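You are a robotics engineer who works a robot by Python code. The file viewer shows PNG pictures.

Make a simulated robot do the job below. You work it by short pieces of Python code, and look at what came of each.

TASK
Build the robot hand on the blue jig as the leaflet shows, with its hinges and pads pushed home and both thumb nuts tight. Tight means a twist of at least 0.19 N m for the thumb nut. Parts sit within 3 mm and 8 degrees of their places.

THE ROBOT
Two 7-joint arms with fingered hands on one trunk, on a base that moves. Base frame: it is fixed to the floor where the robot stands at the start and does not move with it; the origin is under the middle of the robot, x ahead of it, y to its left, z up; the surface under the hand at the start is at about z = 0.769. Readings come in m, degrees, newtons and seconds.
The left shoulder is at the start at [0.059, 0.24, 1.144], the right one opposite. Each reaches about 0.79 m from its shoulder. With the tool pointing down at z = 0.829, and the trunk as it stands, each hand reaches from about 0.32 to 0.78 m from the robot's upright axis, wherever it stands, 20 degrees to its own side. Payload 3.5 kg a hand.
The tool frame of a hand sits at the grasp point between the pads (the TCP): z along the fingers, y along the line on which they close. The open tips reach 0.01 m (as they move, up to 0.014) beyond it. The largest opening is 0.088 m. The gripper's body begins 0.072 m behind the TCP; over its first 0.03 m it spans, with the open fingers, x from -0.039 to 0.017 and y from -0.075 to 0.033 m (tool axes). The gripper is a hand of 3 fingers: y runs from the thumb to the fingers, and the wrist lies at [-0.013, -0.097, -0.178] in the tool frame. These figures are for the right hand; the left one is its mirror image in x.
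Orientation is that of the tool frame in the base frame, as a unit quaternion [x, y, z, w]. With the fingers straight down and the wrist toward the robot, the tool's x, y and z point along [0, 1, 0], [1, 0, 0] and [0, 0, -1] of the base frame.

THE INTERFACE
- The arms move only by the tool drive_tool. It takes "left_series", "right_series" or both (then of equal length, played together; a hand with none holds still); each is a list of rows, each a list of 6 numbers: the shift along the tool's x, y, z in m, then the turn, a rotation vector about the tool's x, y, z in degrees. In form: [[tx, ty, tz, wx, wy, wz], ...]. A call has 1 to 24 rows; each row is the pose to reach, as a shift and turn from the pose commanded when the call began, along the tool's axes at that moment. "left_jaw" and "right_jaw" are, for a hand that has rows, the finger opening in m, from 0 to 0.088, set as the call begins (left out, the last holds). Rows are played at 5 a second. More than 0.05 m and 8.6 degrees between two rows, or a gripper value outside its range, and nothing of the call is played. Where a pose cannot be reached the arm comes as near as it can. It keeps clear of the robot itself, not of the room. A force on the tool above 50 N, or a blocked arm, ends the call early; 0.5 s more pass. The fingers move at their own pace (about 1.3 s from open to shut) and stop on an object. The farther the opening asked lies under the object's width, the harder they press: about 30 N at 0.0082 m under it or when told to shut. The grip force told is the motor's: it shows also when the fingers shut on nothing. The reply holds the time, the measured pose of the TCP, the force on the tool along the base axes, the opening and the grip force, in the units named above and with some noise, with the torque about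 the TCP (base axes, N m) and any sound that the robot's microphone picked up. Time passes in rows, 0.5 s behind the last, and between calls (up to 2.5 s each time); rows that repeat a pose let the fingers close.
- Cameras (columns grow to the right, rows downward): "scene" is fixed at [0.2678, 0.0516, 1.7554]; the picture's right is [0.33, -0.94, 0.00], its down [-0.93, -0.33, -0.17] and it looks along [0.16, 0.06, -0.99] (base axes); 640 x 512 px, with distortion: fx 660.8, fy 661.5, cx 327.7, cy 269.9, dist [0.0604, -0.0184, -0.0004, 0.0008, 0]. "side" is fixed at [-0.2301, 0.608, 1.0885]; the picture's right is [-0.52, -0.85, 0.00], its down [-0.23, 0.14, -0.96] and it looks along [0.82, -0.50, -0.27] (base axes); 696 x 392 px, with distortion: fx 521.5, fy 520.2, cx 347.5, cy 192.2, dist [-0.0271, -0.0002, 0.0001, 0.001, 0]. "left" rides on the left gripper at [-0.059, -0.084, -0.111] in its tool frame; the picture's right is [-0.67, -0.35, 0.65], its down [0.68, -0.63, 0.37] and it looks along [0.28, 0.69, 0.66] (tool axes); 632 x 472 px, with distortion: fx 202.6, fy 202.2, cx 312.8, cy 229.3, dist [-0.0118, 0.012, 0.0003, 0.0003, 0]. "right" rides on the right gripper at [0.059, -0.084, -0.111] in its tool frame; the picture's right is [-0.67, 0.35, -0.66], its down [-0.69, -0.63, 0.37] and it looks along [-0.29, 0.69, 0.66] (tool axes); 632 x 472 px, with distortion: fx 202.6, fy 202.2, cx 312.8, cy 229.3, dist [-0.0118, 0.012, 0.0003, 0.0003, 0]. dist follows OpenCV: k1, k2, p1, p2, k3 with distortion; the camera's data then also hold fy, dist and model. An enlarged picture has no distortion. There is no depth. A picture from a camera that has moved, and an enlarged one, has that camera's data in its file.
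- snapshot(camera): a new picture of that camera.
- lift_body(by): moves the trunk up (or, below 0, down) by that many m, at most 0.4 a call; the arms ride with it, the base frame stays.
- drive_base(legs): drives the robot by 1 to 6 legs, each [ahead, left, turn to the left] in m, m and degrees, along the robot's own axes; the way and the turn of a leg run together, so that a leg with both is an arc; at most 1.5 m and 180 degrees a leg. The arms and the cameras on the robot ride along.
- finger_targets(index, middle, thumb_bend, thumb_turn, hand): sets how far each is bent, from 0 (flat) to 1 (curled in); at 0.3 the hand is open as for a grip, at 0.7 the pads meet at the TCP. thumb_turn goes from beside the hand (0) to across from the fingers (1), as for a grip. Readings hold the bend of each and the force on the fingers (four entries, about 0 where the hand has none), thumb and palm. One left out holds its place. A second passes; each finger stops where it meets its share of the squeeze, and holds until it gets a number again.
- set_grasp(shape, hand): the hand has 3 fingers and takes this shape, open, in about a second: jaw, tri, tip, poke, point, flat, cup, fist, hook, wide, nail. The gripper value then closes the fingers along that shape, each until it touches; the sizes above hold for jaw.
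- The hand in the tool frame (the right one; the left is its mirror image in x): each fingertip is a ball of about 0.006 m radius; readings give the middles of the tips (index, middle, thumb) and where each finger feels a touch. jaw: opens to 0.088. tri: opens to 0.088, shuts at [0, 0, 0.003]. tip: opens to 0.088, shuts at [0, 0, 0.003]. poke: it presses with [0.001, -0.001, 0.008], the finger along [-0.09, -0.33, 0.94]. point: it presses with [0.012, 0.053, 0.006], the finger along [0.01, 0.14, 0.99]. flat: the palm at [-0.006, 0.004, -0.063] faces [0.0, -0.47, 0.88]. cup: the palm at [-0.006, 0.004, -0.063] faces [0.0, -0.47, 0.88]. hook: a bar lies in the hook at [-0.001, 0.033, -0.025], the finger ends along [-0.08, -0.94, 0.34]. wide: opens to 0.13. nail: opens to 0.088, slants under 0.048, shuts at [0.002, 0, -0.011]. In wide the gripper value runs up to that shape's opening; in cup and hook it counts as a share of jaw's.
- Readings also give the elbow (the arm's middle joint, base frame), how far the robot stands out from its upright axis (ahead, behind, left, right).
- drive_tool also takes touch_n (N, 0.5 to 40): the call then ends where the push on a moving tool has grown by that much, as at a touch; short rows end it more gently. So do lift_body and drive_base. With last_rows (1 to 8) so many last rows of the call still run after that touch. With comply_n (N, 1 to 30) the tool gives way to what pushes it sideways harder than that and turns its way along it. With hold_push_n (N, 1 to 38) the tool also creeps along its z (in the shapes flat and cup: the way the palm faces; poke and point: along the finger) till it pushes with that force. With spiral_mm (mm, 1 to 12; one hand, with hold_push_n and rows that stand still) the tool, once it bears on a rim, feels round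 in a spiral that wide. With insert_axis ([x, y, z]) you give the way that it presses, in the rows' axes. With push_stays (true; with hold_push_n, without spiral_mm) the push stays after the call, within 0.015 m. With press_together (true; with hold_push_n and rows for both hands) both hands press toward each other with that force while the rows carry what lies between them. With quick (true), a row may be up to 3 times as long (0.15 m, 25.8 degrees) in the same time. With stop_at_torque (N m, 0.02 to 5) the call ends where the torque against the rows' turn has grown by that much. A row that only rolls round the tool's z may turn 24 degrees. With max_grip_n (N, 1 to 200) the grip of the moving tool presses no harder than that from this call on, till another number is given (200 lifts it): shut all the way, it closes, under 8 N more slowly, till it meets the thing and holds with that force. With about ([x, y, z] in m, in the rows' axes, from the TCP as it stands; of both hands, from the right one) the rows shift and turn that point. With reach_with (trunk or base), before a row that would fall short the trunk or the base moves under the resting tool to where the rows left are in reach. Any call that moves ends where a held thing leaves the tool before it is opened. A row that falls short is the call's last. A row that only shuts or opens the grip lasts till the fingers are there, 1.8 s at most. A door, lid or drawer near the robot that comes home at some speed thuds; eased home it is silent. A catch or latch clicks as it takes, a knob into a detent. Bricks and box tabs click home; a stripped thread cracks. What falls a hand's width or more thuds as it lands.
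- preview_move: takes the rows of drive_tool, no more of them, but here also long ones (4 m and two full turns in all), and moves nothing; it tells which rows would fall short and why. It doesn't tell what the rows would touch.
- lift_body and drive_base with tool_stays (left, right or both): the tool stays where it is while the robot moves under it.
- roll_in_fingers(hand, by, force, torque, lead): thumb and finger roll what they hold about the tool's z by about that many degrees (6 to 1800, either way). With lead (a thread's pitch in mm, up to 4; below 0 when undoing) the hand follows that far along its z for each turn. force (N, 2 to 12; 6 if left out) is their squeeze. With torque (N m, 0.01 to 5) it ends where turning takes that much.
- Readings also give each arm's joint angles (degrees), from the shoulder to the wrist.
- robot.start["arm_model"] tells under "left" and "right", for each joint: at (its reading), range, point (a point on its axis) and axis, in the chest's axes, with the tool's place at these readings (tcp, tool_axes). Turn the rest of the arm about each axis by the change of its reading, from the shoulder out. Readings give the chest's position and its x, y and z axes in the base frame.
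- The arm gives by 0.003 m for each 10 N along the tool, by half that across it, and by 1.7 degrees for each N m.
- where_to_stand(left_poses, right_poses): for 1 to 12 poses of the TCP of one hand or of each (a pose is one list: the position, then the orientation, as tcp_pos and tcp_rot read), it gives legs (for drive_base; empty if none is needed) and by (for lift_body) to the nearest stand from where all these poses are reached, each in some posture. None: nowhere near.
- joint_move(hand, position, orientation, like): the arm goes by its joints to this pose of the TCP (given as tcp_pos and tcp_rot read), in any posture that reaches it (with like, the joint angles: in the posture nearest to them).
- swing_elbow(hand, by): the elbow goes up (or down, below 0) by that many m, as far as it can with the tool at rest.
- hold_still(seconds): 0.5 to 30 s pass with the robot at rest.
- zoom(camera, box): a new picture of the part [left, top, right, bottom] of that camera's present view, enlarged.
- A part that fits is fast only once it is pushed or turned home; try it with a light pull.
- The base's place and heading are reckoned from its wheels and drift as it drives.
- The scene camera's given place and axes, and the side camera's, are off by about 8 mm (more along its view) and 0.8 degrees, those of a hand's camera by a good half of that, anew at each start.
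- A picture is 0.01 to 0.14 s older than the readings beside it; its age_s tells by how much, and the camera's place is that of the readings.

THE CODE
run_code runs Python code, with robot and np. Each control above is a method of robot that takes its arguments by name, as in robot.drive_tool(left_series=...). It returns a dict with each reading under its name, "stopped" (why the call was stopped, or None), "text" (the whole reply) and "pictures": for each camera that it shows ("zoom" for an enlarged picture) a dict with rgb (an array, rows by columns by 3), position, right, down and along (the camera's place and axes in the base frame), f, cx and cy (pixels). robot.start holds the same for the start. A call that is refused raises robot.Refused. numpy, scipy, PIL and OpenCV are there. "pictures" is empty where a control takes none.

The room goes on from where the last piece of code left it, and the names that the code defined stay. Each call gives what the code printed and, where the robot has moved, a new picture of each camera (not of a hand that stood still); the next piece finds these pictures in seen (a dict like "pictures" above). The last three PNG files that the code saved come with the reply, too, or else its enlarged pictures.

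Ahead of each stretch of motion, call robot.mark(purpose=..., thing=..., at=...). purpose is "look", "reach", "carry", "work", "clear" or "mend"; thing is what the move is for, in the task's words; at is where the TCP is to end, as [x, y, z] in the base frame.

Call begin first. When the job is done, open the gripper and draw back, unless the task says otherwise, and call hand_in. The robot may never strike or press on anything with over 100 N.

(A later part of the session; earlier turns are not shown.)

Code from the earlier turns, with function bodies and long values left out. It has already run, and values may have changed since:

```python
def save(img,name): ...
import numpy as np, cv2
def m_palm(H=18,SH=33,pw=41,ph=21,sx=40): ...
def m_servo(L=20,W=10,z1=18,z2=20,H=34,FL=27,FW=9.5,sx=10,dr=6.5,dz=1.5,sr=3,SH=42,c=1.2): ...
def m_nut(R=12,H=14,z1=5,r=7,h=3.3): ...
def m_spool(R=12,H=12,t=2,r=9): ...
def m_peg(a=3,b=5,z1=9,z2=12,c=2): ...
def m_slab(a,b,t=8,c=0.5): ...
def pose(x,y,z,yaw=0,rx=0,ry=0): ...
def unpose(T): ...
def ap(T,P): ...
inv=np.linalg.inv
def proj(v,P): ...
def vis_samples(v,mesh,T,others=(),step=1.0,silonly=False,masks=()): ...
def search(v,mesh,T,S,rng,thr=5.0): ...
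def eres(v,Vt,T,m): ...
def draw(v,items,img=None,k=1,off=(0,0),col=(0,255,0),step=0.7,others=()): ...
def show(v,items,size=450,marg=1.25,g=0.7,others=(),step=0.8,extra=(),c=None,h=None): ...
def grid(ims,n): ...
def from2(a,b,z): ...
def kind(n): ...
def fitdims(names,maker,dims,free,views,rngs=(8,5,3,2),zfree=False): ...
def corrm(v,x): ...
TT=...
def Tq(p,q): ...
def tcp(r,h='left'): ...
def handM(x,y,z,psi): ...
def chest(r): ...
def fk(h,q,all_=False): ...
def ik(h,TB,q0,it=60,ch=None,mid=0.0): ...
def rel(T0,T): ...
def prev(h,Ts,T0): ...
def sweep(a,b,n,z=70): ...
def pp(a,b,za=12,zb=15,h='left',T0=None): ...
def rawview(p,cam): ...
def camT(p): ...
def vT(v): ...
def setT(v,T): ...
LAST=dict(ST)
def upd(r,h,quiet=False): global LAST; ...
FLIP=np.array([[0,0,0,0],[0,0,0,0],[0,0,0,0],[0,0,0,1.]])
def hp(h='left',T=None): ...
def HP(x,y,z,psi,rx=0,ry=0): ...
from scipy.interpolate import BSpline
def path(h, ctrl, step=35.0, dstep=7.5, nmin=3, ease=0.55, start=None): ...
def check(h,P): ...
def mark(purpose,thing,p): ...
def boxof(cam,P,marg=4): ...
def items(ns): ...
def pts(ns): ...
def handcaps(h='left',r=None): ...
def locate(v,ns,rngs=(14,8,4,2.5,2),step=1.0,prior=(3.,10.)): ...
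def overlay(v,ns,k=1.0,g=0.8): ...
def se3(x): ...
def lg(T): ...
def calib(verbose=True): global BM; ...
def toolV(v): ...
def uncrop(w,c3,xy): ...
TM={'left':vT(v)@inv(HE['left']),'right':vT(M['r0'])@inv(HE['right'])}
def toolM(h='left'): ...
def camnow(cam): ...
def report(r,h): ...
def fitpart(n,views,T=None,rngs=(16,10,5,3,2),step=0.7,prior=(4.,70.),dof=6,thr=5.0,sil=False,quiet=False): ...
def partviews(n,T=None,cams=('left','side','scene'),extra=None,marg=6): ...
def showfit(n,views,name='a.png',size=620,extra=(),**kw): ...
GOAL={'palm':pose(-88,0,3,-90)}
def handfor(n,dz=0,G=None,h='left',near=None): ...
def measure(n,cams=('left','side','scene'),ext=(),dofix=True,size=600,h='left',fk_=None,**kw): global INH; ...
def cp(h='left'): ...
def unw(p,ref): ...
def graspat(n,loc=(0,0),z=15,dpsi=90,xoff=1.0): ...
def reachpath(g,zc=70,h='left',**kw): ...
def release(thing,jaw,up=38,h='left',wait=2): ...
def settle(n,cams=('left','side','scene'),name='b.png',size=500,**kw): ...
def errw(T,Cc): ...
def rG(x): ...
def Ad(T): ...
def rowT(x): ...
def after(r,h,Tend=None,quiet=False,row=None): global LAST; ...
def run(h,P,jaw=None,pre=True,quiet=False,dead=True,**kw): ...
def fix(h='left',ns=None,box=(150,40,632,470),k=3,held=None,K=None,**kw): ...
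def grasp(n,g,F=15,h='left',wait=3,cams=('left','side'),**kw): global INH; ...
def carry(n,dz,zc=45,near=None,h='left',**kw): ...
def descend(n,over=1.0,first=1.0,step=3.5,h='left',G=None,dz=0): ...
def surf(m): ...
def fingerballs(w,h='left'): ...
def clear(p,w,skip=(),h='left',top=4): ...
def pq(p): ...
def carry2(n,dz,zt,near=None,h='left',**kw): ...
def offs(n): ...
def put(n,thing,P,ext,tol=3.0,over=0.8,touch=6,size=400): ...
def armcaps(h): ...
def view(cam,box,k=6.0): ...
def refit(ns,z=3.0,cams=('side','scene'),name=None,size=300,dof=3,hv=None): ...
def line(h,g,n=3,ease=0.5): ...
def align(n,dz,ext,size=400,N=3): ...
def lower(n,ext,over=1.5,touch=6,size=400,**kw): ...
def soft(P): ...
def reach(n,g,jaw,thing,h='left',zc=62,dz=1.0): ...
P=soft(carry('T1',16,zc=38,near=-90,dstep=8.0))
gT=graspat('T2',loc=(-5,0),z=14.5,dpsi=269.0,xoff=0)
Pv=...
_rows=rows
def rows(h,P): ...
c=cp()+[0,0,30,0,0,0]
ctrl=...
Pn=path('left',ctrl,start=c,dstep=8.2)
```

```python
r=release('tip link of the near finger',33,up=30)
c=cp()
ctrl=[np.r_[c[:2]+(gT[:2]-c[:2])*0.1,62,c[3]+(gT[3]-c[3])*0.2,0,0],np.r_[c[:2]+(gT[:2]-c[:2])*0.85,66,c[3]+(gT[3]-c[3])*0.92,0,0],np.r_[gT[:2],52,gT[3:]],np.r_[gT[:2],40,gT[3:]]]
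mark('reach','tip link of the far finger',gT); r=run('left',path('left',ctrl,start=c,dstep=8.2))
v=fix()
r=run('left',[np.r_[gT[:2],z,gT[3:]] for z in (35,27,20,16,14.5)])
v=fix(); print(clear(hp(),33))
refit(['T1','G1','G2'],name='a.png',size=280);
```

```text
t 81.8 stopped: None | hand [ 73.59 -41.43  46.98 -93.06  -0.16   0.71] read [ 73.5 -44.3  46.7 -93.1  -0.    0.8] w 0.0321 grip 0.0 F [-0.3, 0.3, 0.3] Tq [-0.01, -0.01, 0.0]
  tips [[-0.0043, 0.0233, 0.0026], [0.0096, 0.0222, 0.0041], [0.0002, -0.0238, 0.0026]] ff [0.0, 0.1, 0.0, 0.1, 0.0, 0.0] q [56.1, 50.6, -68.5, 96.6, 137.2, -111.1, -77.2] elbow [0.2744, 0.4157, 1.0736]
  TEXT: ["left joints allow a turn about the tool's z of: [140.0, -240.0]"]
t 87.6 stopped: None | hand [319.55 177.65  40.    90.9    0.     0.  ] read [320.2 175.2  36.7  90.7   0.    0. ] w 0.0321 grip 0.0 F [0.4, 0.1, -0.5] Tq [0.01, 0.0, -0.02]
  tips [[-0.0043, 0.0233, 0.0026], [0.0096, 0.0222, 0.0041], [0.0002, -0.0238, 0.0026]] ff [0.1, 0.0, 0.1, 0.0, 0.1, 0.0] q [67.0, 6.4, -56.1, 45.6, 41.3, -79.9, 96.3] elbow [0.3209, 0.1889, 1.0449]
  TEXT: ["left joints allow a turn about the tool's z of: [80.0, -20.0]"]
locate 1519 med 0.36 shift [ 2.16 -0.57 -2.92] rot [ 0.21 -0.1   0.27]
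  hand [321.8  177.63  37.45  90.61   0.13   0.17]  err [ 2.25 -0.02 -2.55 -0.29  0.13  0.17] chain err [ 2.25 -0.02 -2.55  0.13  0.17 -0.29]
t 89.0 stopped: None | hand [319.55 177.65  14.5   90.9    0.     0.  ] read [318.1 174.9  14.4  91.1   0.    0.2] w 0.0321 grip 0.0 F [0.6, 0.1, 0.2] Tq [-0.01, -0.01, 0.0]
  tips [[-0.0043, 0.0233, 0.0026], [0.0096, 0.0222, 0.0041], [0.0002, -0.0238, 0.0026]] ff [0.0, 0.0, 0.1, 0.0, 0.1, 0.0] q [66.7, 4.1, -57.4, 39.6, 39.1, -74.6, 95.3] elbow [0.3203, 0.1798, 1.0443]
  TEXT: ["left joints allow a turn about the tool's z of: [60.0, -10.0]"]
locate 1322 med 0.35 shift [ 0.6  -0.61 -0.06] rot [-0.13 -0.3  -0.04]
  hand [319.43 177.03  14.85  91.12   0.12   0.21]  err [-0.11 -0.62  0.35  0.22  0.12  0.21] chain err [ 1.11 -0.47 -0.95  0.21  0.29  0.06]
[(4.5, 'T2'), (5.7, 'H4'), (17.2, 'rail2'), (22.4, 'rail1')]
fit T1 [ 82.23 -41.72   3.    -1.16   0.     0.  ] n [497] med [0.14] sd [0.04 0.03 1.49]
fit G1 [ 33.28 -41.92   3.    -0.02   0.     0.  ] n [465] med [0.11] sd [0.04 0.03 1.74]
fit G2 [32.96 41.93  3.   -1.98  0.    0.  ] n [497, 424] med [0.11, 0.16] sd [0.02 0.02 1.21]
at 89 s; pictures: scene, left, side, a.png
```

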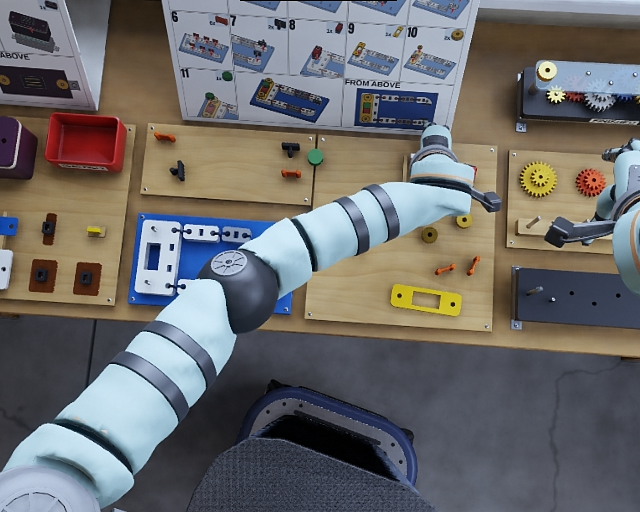

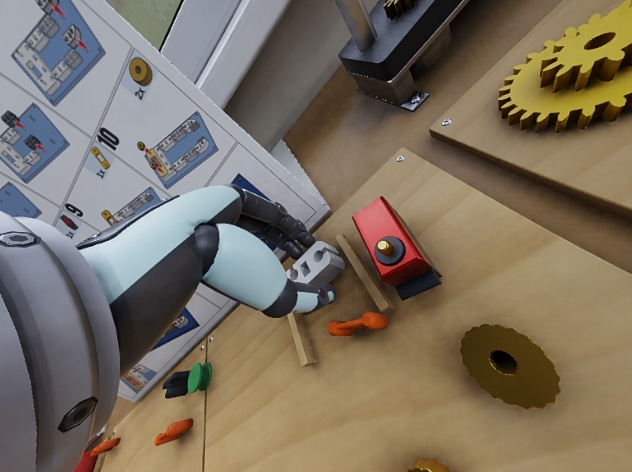

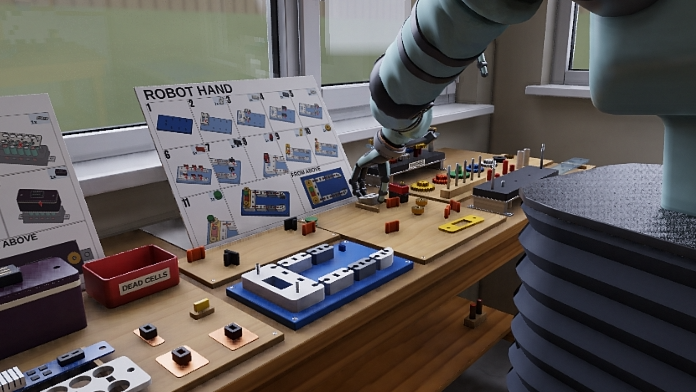

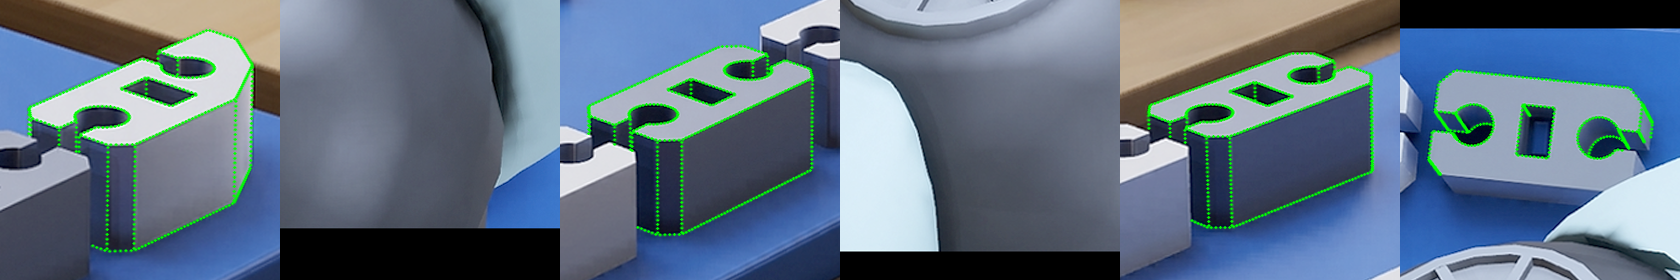

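```python
r=grasp('T2',gT,wait=4)
def path2(h,ctrl,step=35.,dstep=7.5,ease=0.5):
    c0=cp(h); Cc=np.array([c0]+[list(c)+[0]*(6-len(c)) for c in ctrl],float)
    k=2; n=len(Cc); t=np.r_[np.zeros(k),np.linspace(0,1,n-k+1),np.ones(k)]
    D=BSpline(t,Cc,k)(np.linspace(0,1,900)); d=np.diff(D,axis=0)
    s=np.r_[0,np.cumsum(np.maximum(np.linalg.norm(d[:,:3],axis=1)/step,np.linalg.norm(d[:,3:],axis=1)/dstep)+1e-9)]
    at=lambda x: np.array([np.interp(x,s,D[:,j]) for j in range(6)])
    tail=s[-1]-np.array([0.1,0.35,0.85]); ss=np.r_[tail[-1]-np.arange(20,0,-1),tail[::-1],s[-1]]
    s0=ss[0]-0.6; n1=max(3,int(np.ceil(s0*1.3))); x=np.arange(1,n1+1)/n1; u=(1-ease)*x+ease*(3*x*x-2*x**3)
    return [at(s0*a) for a in u],[at(a) for a in ss]
def bigcarry(n,dz,zc,near,lag=0.0):
    c=cp(); g=handfor(n,dz,near=near); zt=max(c[2],g[2]-dz)+zc
    ctrl=[np.r_[c[:2],zt-8,c[3:]],np.r_[c[:2]*0.85+g[:2]*0.15,zt+10,c[3]*(0.9+lag)+g[3]*(0.1-lag),c[4:]],np.r_[g[:2]*0.95+c[:2]*0.05,zt+10,g[3]*0.9+c[3]*0.1,g[4:]],np.r_[g[:2],max(zt-8,g[2]+14),g[3:]],np.r_[g[:2],g[2]+7,g[3:]],g]
    return path2('left',ctrl,dstep=8.0)
A,B=bigcarry('T2',16,38,-90); print(np.array(A).round(0)); print(np.array(B).round(0)[[0,1,2,10,-4,-3,-2,-1]])
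print(check('left',A+B[1::2]+[handfor('T2',-1,near=-90)]))
```

```text
t 90.2 stopped: None | hand [319.55 177.65  14.5   90.9    0.     0.  ] read [320.1 176.2  14.3  91.1  -0.   -0.3] w 0.0187 grip 15.5 F [0.8, 0.0, 0.0] Tq [-0.01, -0.04, -0.02]
  tips [[-0.0054, 0.0139, 0.0035], [0.0093, 0.0145, 0.0025], [0.0009, -0.0153, 0.0026]] ff [8.0, 5.0, 0.0, 0.1, 12.9, 0.1] q [66.6, 4.2, -57.3, 39.9, 39.0, -74.3, 95.3] elbow [0.3168, 0.1782, 1.0443]
  TEXT: ["left joints allow a turn about the tool's z of: [60.0, -10.0]", 'left_mean force: [0.28, 0.22, 0.22]', 'left_touch: [[-0.0052, 0.0103, 0.003], [0.0084, 0.0103, 0.003], [-0.0003, -0.0124, 0.0019]]']
locate 1103 med 0.42 shift [ 0.09  0.29 -0.27] rot [-0.06  0.03 -0.26]
  hand [319.68 177.76  14.07  91.1    0.02  -0.17]  err [ 0.13  0.11 -0.43  0.2   0.02 -0.17] chain err [ 1.15 -0.11 -1.29  0.18  0.01  0.2 ]
fit T2 [ 314.28  177.29    0.27 -177.2    -0.65   -0.12] n [269, 262] med [0.26, 0.19] sd [0.03 0.05 0.03 2.45 1.58 1.55]
  in hand [ -0.36   5.44 -13.78  91.7    0.07   0.66]
[[317. 176.  37.  90.   0.  -0.]
 [303. 168.  55.  83.   0.  -0.]
 [294. 163.  58.  77.   0.  -0.]]
[[286. 159.  60.  73.  -0.  -0.]
 [275. 153.  62.  65.  -0.  -0.]
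 [263. 146.  63.  57.  -0.  -0.]
 [177.  98.  65.  -7.  -0.  -0.]
 [ 79.  44.  51. -87.  -1.   0.]
 [ 77.  42.  45. -91.  -1.   0.]
 [ 77.  42.  36. -92.  -1.   0.]
 [ 77.  42.  33. -92.  -1.   0.]]
every row is in reach
at 90 s; pictures: scene, left, side, b.png
```

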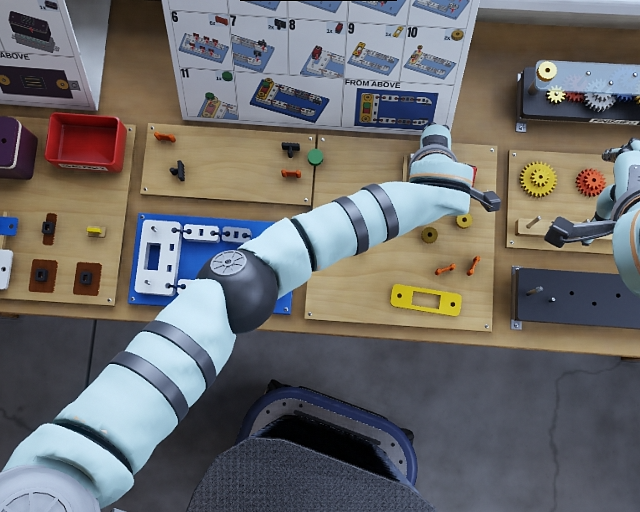

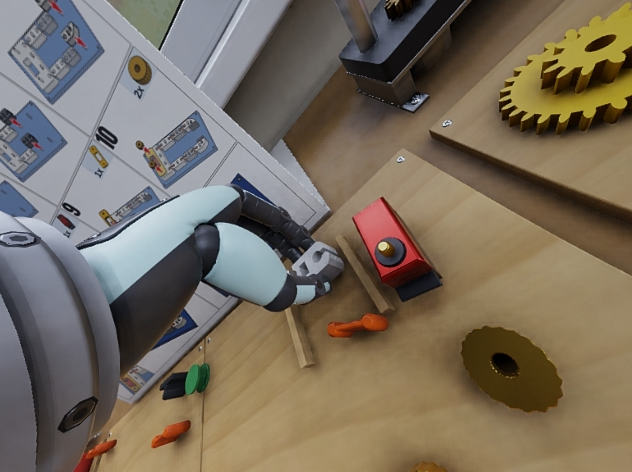

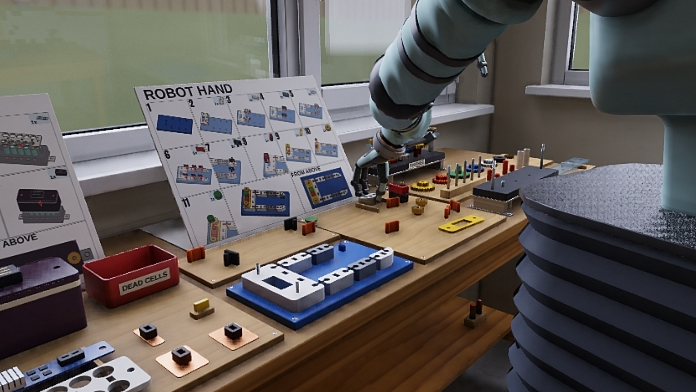

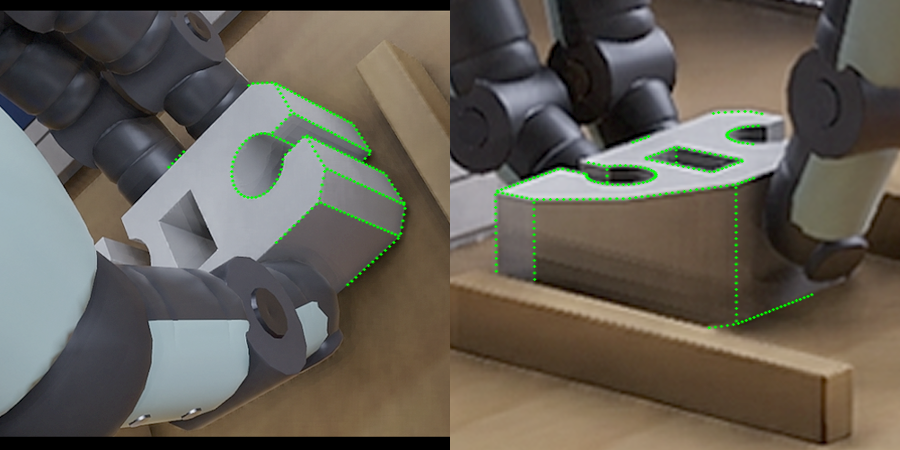

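```python
mark('carry','tip link of the far finger',handfor('T2'))
r=run('left',[cp()+[0,0,8,0,0,0]]+A,quiet=True); r=run('left',B)
measure('T2',ext=['peg6'],size=450); e=offs('T2'); print(e.round(2))
if np.linalg.norm(e[:2])<2.2 and abs(e[3])<3 and np.linalg.norm(e[4:])<4: e=lower('T2',['peg6'],over=1.2)
```

```text
t 97.2 stopped: None | hand [ 76.57  41.96  32.79 -91.7   -0.66   0.09] read [ 75.3  39.8  33.3 -92.   -0.5  -0.1] w 0.0167 grip 14.7 F [-0.2, 0.2, 0.3] Tq [0.0, 0.01, 0.02]
  tips [[-0.0054, 0.0139, 0.0035], [0.0096, 0.014, 0.0046], [0.0001, -0.0144, 0.0019]] ff [8.4, 5.1, 0.0, 0.0, 13.5, 0.0] q [57.8, 41.4, -61.6, 70.6, 141.0, -124.7, -84.8] elbow [0.2957, 0.3732, 1.0559]
  TEXT: ["left joints allow a turn about the tool's z of: [120.0, -260.0]", 'left_touch: [[-0.0051, 0.0115, 0.0024], [0.0104, 0.0098, 0.0046], [0.0011, -0.0121, 0.0019]]']
locate 3176 med 0.21 shift [-0.91  2.21 -0.11] rot [-0.01 -0.02  0.41]
  hand [ 75.84  44.1   32.83 -91.96  -0.56  -0.21]  err [-0.73  2.14  0.04 -0.26  0.1  -0.3 ] chain err [-0.73  2.14  0.04  0.1  -0.3  -0.26]
fit T2 [81.36 43.84 18.63 -0.55  1.01  2.16] n [243, 319, 150] med [0.26, 0.17, 0.24] sd [0.02 0.02 0.03 1.94 1.41 1.  ]
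  in hand [ -0.07   5.48 -14.22  91.42  -2.42   1.49]
[-0.64  1.84 15.63 -0.55  1.01  2.16]
t 98.9 stopped: None | hand [ 75.94  42.44  15.77 -91.42  -1.55  -2.38] read [ 75.5  38.7  17.6 -91.5  -1.3  -2.3] w 0.0165 grip 14.9 F [0.3, -0.1, 1.8] Tq [0.03, -0.02, 0.0]
  tips [[-0.0054, 0.0139, 0.0035], [0.0096, 0.014, 0.0046], [0.0014, -0.0148, 0.0019]] ff [8.3, 5.3, 0.0, 0.0, 14.2, 0.0] q [55.6, 40.1, -60.0, 68.0, 139.2, -123.5, -88.6] elbow [0.2901, 0.3711, 1.0483]
  TEXT: ["left joints allow a turn about the tool's z of: [120.0, -250.0]", 'left_touch: [[-0.005, 0.0103, 0.0027], [0.0089, 0.0096, 0.0032], [0.0008, -0.0124, 0.0023]]']
locate 2618 med 0.23 shift [ 0.44 -0.37  1.17] rot [ 0.02  0.12 -0.04]
  hand [ 76.13  42.16  16.73 -91.45  -1.48  -2.27]  err [ 0.19 -0.28  0.95 -0.03  0.07  0.11] chain err [-0.19  0.9   1.03  0.13 -0.07 -0.17]
fit T2 [82.17 41.79  3.04 -0.08 -0.14 -0.16] n [242, 215, 216] med [0.28, 0.2, 0.15] sd [0.02 0.03 0.04 2.29 1.96 0.95]
  in hand [ -0.13   5.49 -13.92  91.37  -2.15   1.29]
  offset [ 0.17 -0.21  0.04 -0.08 -0.14 -0.16]
at 99 s; pictures: scene, left, side, a.png
```

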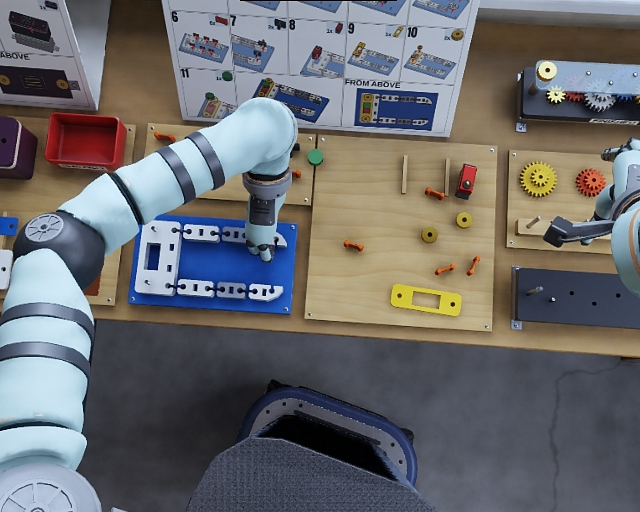

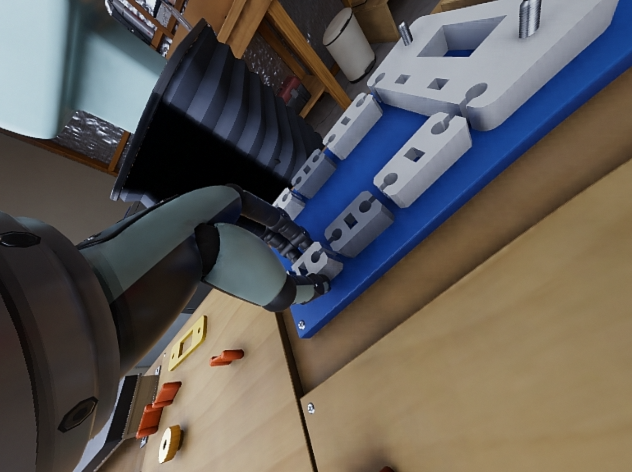

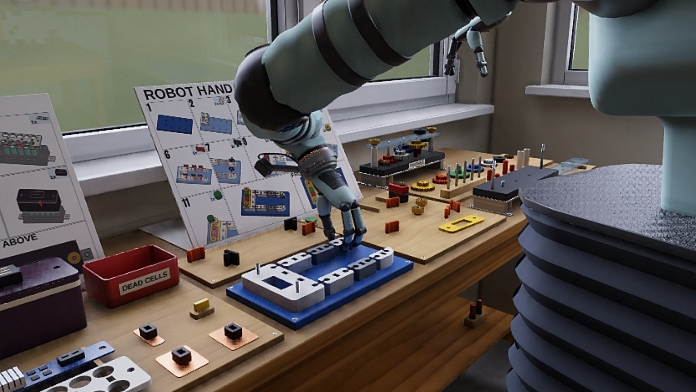

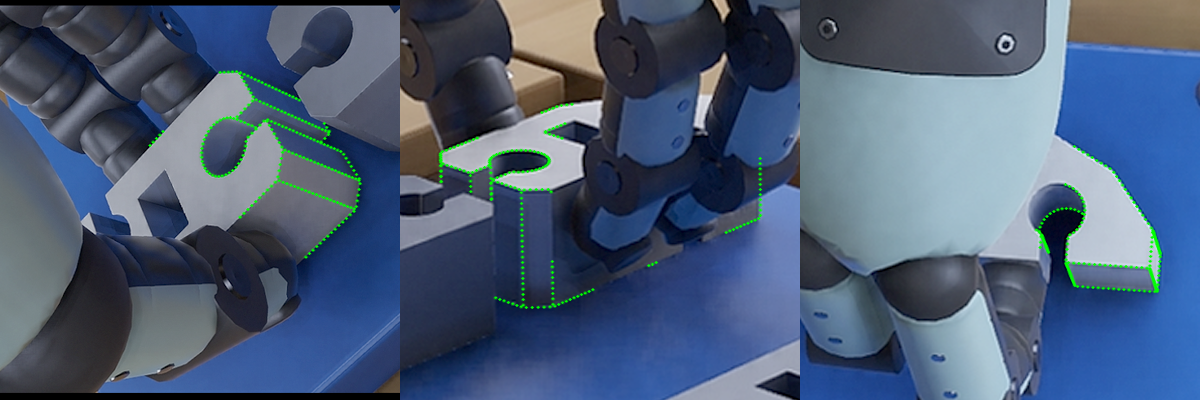

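```python
def hgrasp(n,dpsi,z=19.3,yo=0.6): 
    g=graspat(n,z=z,dpsi=dpsi,xoff=2.0); Y=HP(*g)[:3,1]; g[:2]+=yo*Y[:2]; return g
for n,d in (('H6',-90),('H5',90),('H5',-90),('H4',90),('H3',90),('H2',90),('H1',90)):
    g=hgrasp(n,d); print(n,g.round(1),clear(g,20))
def via(a,b,n=6,z=62): return [np.r_[a[:2]+(b[:2]-a[:2])*t,z,a[3]+(b[3]-a[3])*t,0,0] for t in np.linspace(0,1,n)]+[b]
c=cp(); g6=hgrasp('H6',-90); g5=hgrasp('H5',90); pf=np.array([57,42,30,90,0,0]); pn=np.array([57,-42,30,90,0,0])
print(check('left',via(c,g6,4)+via(g6,pf,5)+via(pf,g5,4)+via(g5,pn,4)))
save(np.zeros((8,8,3),np.uint8),'a.png')
```

```text
H6 [390.6  19.   19.3 -23.5   0.    0. ] [(6.1, 'H5'), (6.7, 'H6'), (37.6, 'N1'), (38.5, 'plate')]
H5 [350.6  14.   19.3 113.2   0.    0. ] [(6.7, 'H5'), (14.3, 'N1'), (15.5, 'plate'), (21.1, 'H6')]
H5 [347.3  11.4  19.3 -66.8   0.    0. ] [(6.7, 'H5'), (11.9, 'plate'), (16.3, 'H6'), (18.5, 'N1')]
H4 [330.3 128.5  19.3  71.5   0.    0. ] [(1.7, 'rail2'), (6.7, 'H4'), (10.4, 'servo'), (24.3, 'N1')]
H3 [211.8  39.6  19.3  76.9   0.    0. ] [(6.7, 'H3'), (80.3, 'N1'), (89.2, 'T2'), (114.3, 'peg6')]
H2 [109.2 146.2  19.3  90.8   0.    0. ] [(-0.6, 'P2'), (6.7, 'H2'), (12.8, 'Sp'), (61.3, 'T2')]
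H1 [-90.  190.4  19.3  85.4   0.    0. ] [(6.7, 'H1'), (21.2, 'P1')]
every row is in reach
at 99 s; pictures: scene, side, a.png
```

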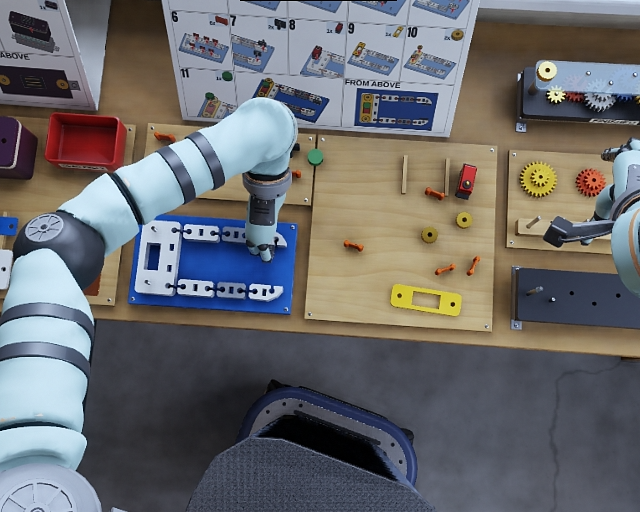

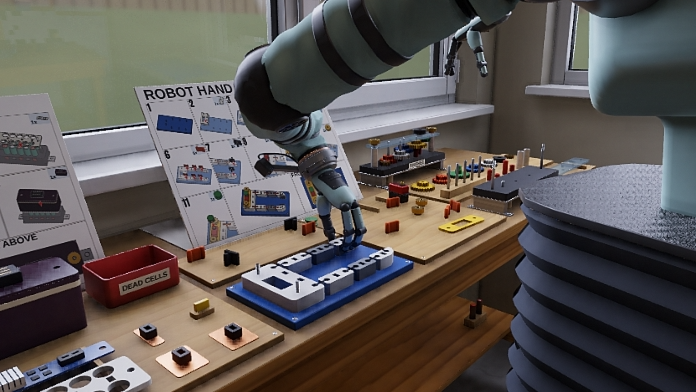

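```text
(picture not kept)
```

```python
def reach2(n,g,jaw,thing,zc=55,hov=14,h='left',box=None):
    g=unw(g,g[3]); g2=np.array(g,float); g2[2]+=hov; c=cp(h); zt=max(zc,c[2])
    ctrl=[np.r_[c[:2]*0.85+g[:2]*0.15,zt+6,c[3]*0.85+g[3]*0.15,c[4:]*0.7],np.r_[g[:2]*0.93+c[:2]*0.07,zt+6,g[3]*0.95+c[3]*0.05,g[4:]],np.r_[g[:2],g2[2]+16,g[3:]],np.r_[g[:2],g2[2]+7,g[3:]],g2]
    mark('reach',thing,g); run(h,soft(path(h,ctrl,start=c)),jaw=jaw); fix(h)
    run(h,[np.r_[g[:2],g[2]+hov*k,g[3:]] for k in (0.8,0.42,0.12,0)]); v=fix(h); print('  clearance',clear(hp(),jaw)); return v
r=release('tip link of the far finger',33,up=28)
g=hgrasp('H6',-90)
v=reach2('H6',g,18,'hinge')
vv=partviews('H6',cams=('left','side'),marg=14); T=fitpart('H6',vv,rngs=(5,3,2)); showfit('H6',vv,size=500,marg=2)
```

```text
t 101.1 stopped: None | hand [ 76.07  42.25  44.44 -91.44  -1.5   -2.3 ] read [ 75.4  38.2  42.2 -91.5  -1.3  -2.1] w 0.0322 grip 0.2 F [-0.3, 0.0, 0.2] Tq [0.0, 0.01, 0.02]
  tips [[-0.0046, 0.0217, 0.0029], [0.0097, 0.0232, 0.0042], [0.001, -0.0226, 0.0015]] ff [0.0, 0.0, 0.0, 0.0, 0.0, 0.0] q [57.5, 43.2, -60.6, 72.6, 143.2, -124.6, -85.0] elbow [0.2938, 0.3843, 1.0602]
  TEXT: ["left joints allow a turn about the tool's z of: [120.0, -250.0]"]
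t 105.0 stopped: None | hand [390.65  19.02  33.3  -23.5    0.     0.  ] read [388.8  17.6  33.8 -23.8  -0.2   0.2] w 0.0181 grip 0.1 F [-0.3, 0.5, -0.4] Tq [0.02, 0.01, 0.0]
  tips [[-0.0049, 0.0149, 0.0027], [0.0088, 0.0153, 0.0036], [0.0009, -0.0159, 0.0018]] ff [0.1, 0.0, 0.0, 0.0, 0.0, 0.0] q [67.4, 9.0, -61.9, 50.1, 108.8, -67.3, -40.3] elbow [0.3259, 0.204, 1.0465]
  TEXT: ["left joints allow a turn about the tool's z of: [20.0, -140.0]"]
locate 1441 med 0.42 shift [-0.56  1.96  0.32] rot [0.17 0.39 0.04]
  hand [389.68  20.13  33.09 -23.77  -0.19   0.26]  err [-0.96  1.11 -0.21 -0.28 -0.19  0.26] chain err [-0.96  1.11 -0.21 -0.19  0.26 -0.28]
t 106.0 stopped: None | hand [390.65  19.02  19.3  -23.5    0.     0.  ] read [390.6  16.1  20.3 -23.2  -0.1  -0.2] w 0.0181 grip 0.1 F [0.4, -0.5, 0.3] Tq [0.03, 0.02, -0.02]
  tips [[-0.0049, 0.0149, 0.0027], [0.0088, 0.0153, 0.0036], [0.0009, -0.0159, 0.0018]] ff [0.1, 0.0, 0.0, 0.0, 0.1, 0.1] q [66.3, 7.6, -61.5, 47.5, 108.2, -65.9, -42.7] elbow [0.3207, 0.1948, 1.0419]
  TEXT: ["left joints allow a turn about the tool's z of: [10.0, -130.0]"]
locate 1378 med 0.42 shift [-0.18  0.04  1.23] rot [ 0.07 -0.14 -0.33]
  hand [390.66  19.01  20.69 -23.27  -0.24  -0.15]  err [ 0.01 -0.02  1.39  0.23 -0.24 -0.15] chain err [-0.53  0.69  1.36 -0.35  0.01  0.05]
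  clearance [(5.8, 'H6'), (6.9, 'H5'), (38.6, 'plate'), (38.7, 'N1')]
fit H6 [390.76  21.03   0.02  65.94  -0.1    0.37] n [91, 135] med [0.12, 0.22] sd [0.05 0.11 0.09 4.37 4.48 9.24]
at 106 s; pictures: scene, left, side, a.png
```

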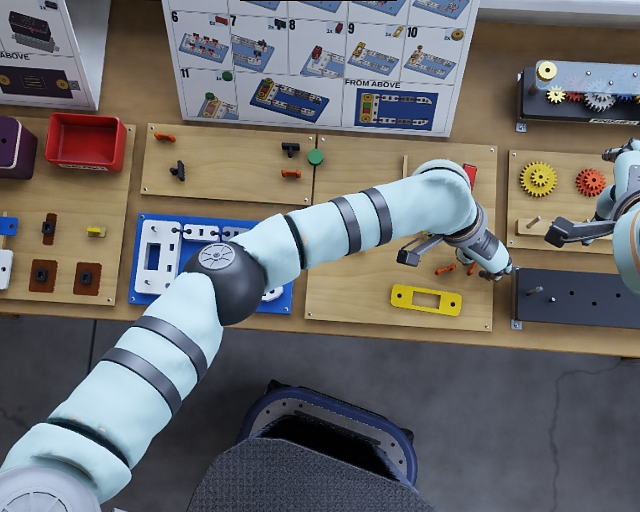

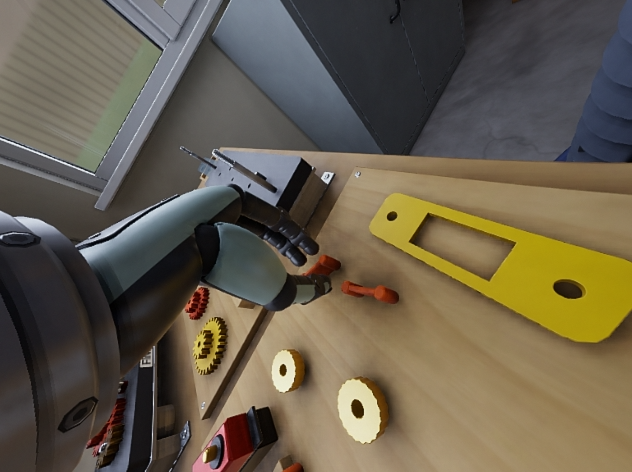

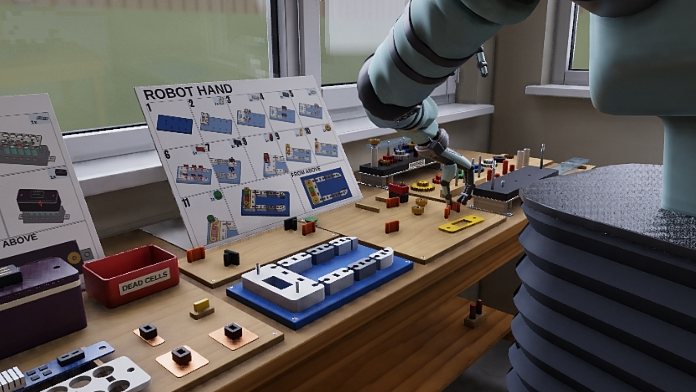

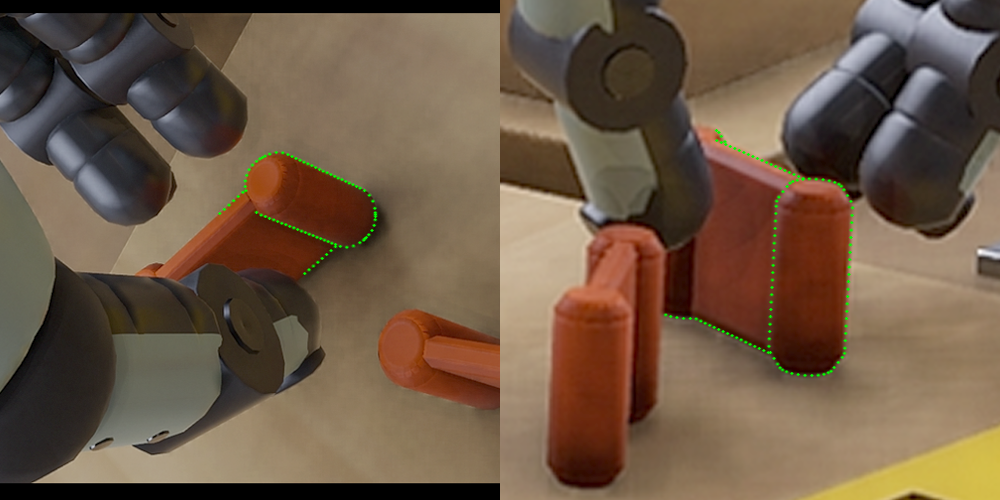

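```python
g=hgrasp('H6',-90,z=18.5)
r=grasp('H6',g,F=7.5,wait=4,rngs=(12,8,5,3,2))
vv=partviews('H6',cams=('left','side'),marg=14); showfit('H6',vv,size=500,marg=1.8)
```

```text
t 107.2 stopped: None | hand [390.65  19.02  18.5  -23.5    0.     0.  ] read [390.8  17.9  17.1 -23.1   0.2  -0.1] w 0.0002 grip 7.4 F [0.0, 0.0, -0.3] Tq [-0.02, -0.02, -0.02]
  tips [[-0.0051, 0.0015, 0.0022], [0.0101, 0.0059, 0.0041], [-0.0002, -0.0104, 0.0029]] ff [4.1, 1.3, 0.0, 0.0, 5.4, 0.0] q [66.2, 7.4, -61.7, 47.3, 107.6, -65.4, -42.9] elbow [0.32, 0.1971, 1.0405]
  TEXT: ["left joints allow a turn about the tool's z of: [10.0, -130.0]", 'left_mean force: [-0.3, -0.22, 0.41]', 'left_touch: [[-0.0057, -0.0023, 0.0035], [0.0107, 0.0023, 0.0043], [-0.0001, -0.0045, 0.0034]]']
locate 1281 med 0.46 shift [ 0.29 -0.62 -0.85] rot [-0.24 -0.2   0.02]
  hand [390.97  19.2   17.85 -23.28   0.22  -0.06]  err [ 0.33  0.18 -0.65  0.21  0.22 -0.06] chain err [-0.16  0.77  0.06 -0.02 -0.    0.19]
fit H6 [388.73  21.92   0.2   64.16   0.15  -0.18] n [51, 62] med [0.16, 0.11] sd [ 0.1   0.48  0.17 22.01 13.93 31.12]
  in hand [ -3.12   1.53 -17.65  87.44  -0.02  -0.14]
at 107 s; pictures: scene, left, side, b.png, a.png
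```

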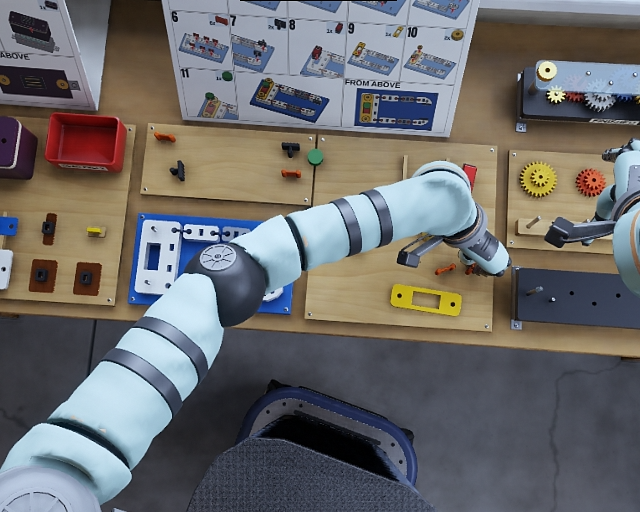

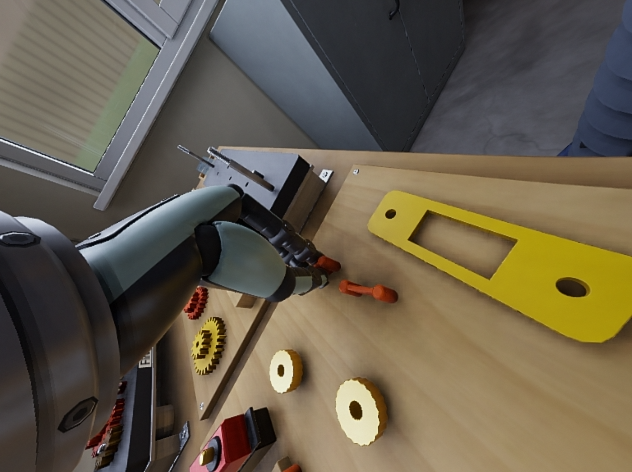

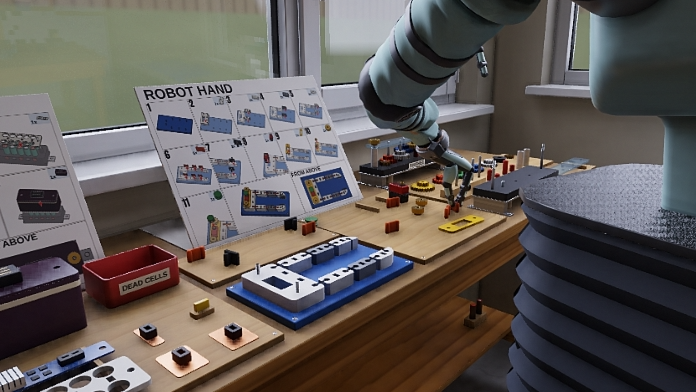

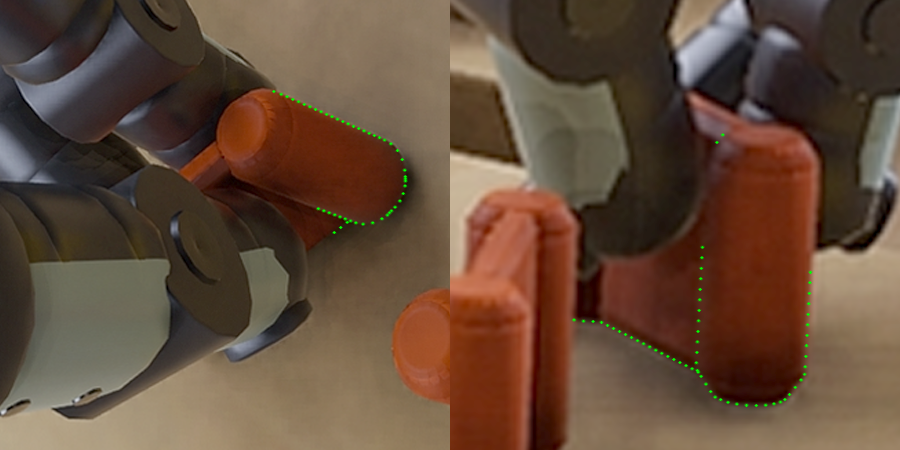

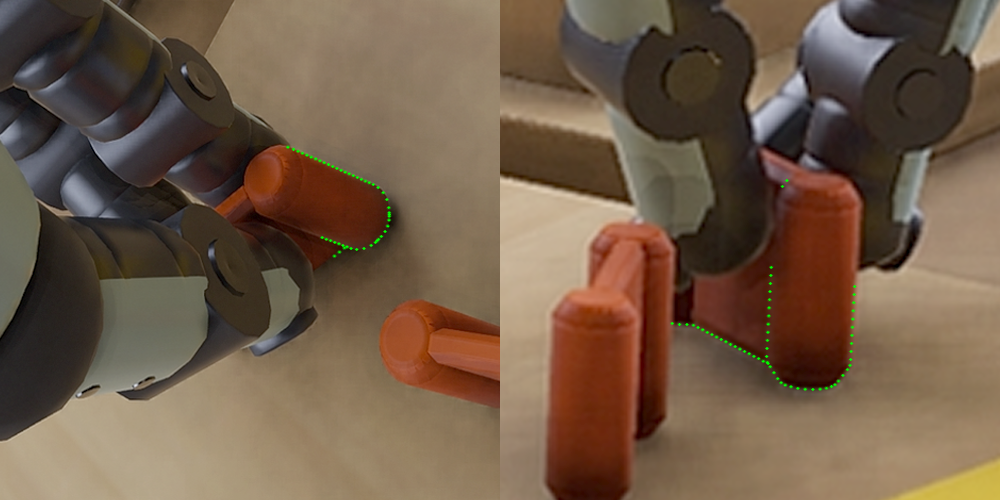

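```python
def handcaps(h='left',r=None):
    r=LAST if r is None else r; T=toolM(h); tp=np.array(r[h+'_fingertips'])*1000; out=[]
    for t in tp[:2]:
        y=t[1]; a=np.radians(np.interp(y,[6,15,42,50],[55,48,30,25])); d=t+15*np.array([0,np.sin(a),-np.cos(a)]); p=d+np.array([0,np.interp(y,[6,42],[12,2]),-23]); k2=np.array([t[0]*2,28,-70])
        out+=[(t,d,5.6),(d,d+[0,1,-2],9),(d,p,8),(p,k2,11)]
    t=tp[2]; y=-t[1]; a=np.radians(np.interp(y,[6,15,32,43],[36,30,20,5])); d=t+20*np.array([0,-np.sin(a),-np.cos(a)]); k1=d+np.array([0,np.interp(y,[6,43],[-6,5]),-28]); k2=np.array([0,-25,-78])
    out+=[(t,d,6.8),(d,d+[0,0,-2],10),(d,k1,9.5),(k1,k2,17),(k2,np.array([0,-40,-110]),28)]
    return [(ap(T,a),ap(T,b),rr) for a,b,rr in out]
SOCK={'palm':[(-42,28),(42,28)],'W1':[(-18,0),(18,0)],'W2':[(-18,0),(18,0)],'G1':[(-13,0),(13,0)],'G2':[(-13,0),(13,0)],'T1':[(-14,0)],'T2':[(-14,0)]}
def sockets():
    return [(n,ap(TT[n],[x,y,0])) for n in SOCK for x,y in SOCK[n]]
def hgoal(u,v_,flip=False):
    S=sockets(); a=min(S,key=lambda s:np.linalg.norm(s[1][:2]-[u-11,v_])); b=min(S,key=lambda s:np.linalg.norm(s[1][:2]-[u+11,v_]))
    c=(a[1]+b[1])/2; d=b[1]-a[1]; yaw=np.degrees(np.arctan2(d[1],d[0])); print('sockets',a[0],a[1][:2].round(2),b[0],b[1][:2].round(2),'dist',np.linalg.norm(d[:2]).round(2),'yaw',yaw.round(2))
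    return pose(c[0],c[1],3,yaw+180*flip)
for w in vv: w['caps']=handcaps()+(armcaps('left') if w['cam']!='left' else [])
TT['H6']=fitpart('H6',vv,rngs=(6,4,3,2),step=0.5); showfit('H6',vv,'b.png',size=450,marg=1.6); INH=inv(TM['left'])@TT['H6']; print(unpose(FLIP@INH).round(2))
refit(['T2','G2'],cams=('side',))
GOAL['H6']=hgoal(57,42,True); print(handfor('H6',22))
P=soft(carry('H6',23,zc=40)); print(np.array(P).round(0)[[0,1,2,-4,-3,-2,-1]],len(P))
mark('carry','hinge',handfor('H6',8)); r=run('left',P)
vv=measure('H6',size=550,step=0.5); print(offs('H6').round(2))
```

```text
fit H6 [389.03  21.67   0.02  61.57  -0.02   1.17] n [126, 149] med [0.22, 0.21] sd [0.05 0.12 0.08 3.89 4.31 9.46]
[ -2.75   1.43 -17.84  84.85  -0.71   1.04]
fit T2 [81.78 41.89  3.   -0.16  0.    0.  ] n [546] med [0.15] sd [0.04 0.04 1.82]
fit G2 [32.96 41.86  3.   -2.05  0.    0.  ] n [496] med [0.1] sd [0.04 0.04 2.04]
sockets G2 [45.95 41.4 ] T2 [67.78 41.93] dist 21.83 yaw 1.39
[58.2281 44.2578 42.8635 96.5381  0.9511  0.8199]
[[390.  19.  32. -23.   0.  -0.]
 [385.  20.  49. -21.   0.  -0.]
 [373.  20.  62. -17.   0.  -0.]
 [ 70.  43.  65.  92.   1.   1.]
 [ 60.  44.  57.  96.   1.   1.]
 [ 59.  44.  48.  96.   1.   1.]
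 [ 58.  44.  44.  97.   1.   1.]] 23
t 113.0 stopped: None | hand [58.23 44.26 43.86 96.54  0.95  0.82] read [58.7 40.  43.5 96.2  0.7  0.9] w 0.0002 grip 7.5 F [0.0, 1.1, 0.2] Tq [-0.01, 0.0, 0.0]
  tips [[-0.0046, 0.0019, 0.0046], [0.0089, 0.0061, 0.0024], [-0.0008, -0.0086, 0.0032]] ff [6.3, 2.7, 0.1, 0.0, 8.4, 0.0] q [32.9, 53.3, -54.1, 120.9, 47.0, -105.9, 122.3] elbow [0.1882, 0.4491, 1.0174]
  TEXT: ["left joints allow a turn about the tool's z of: [70.0, -40.0]", 'left_touch: [[-0.0062, -0.0006, 0.0025], [0.0103, 0.0016, 0.0031], [-0.0003, -0.0042, 0.003]]']
locate 3244 med 0.21 shift [-0.24 -1.87 -1.23] rot [0.13 0.14 0.24]
  hand [58.34 42.6  42.55 96.25  0.88  0.84]  err [ 0.12 -1.66 -1.31 -0.29 -0.08  0.02] chain err [ 0.12 -1.66 -1.31 -0.08  0.02 -0.29]
fit H6 [  57.14   40.6    24.97 -179.23   -2.01    1.25] n [111, 182] med [0.22, 0.23] sd [0.04 0.04 0.04 3.71 3.62 4.54]
  in hand [ -2.16   1.19 -17.57  84.5    0.73   2.82]
[ 0.27 -1.06 21.97 -0.62 -2.01  1.25]
at 113 s; pictures: scene, left, side, b.png, a.png
```

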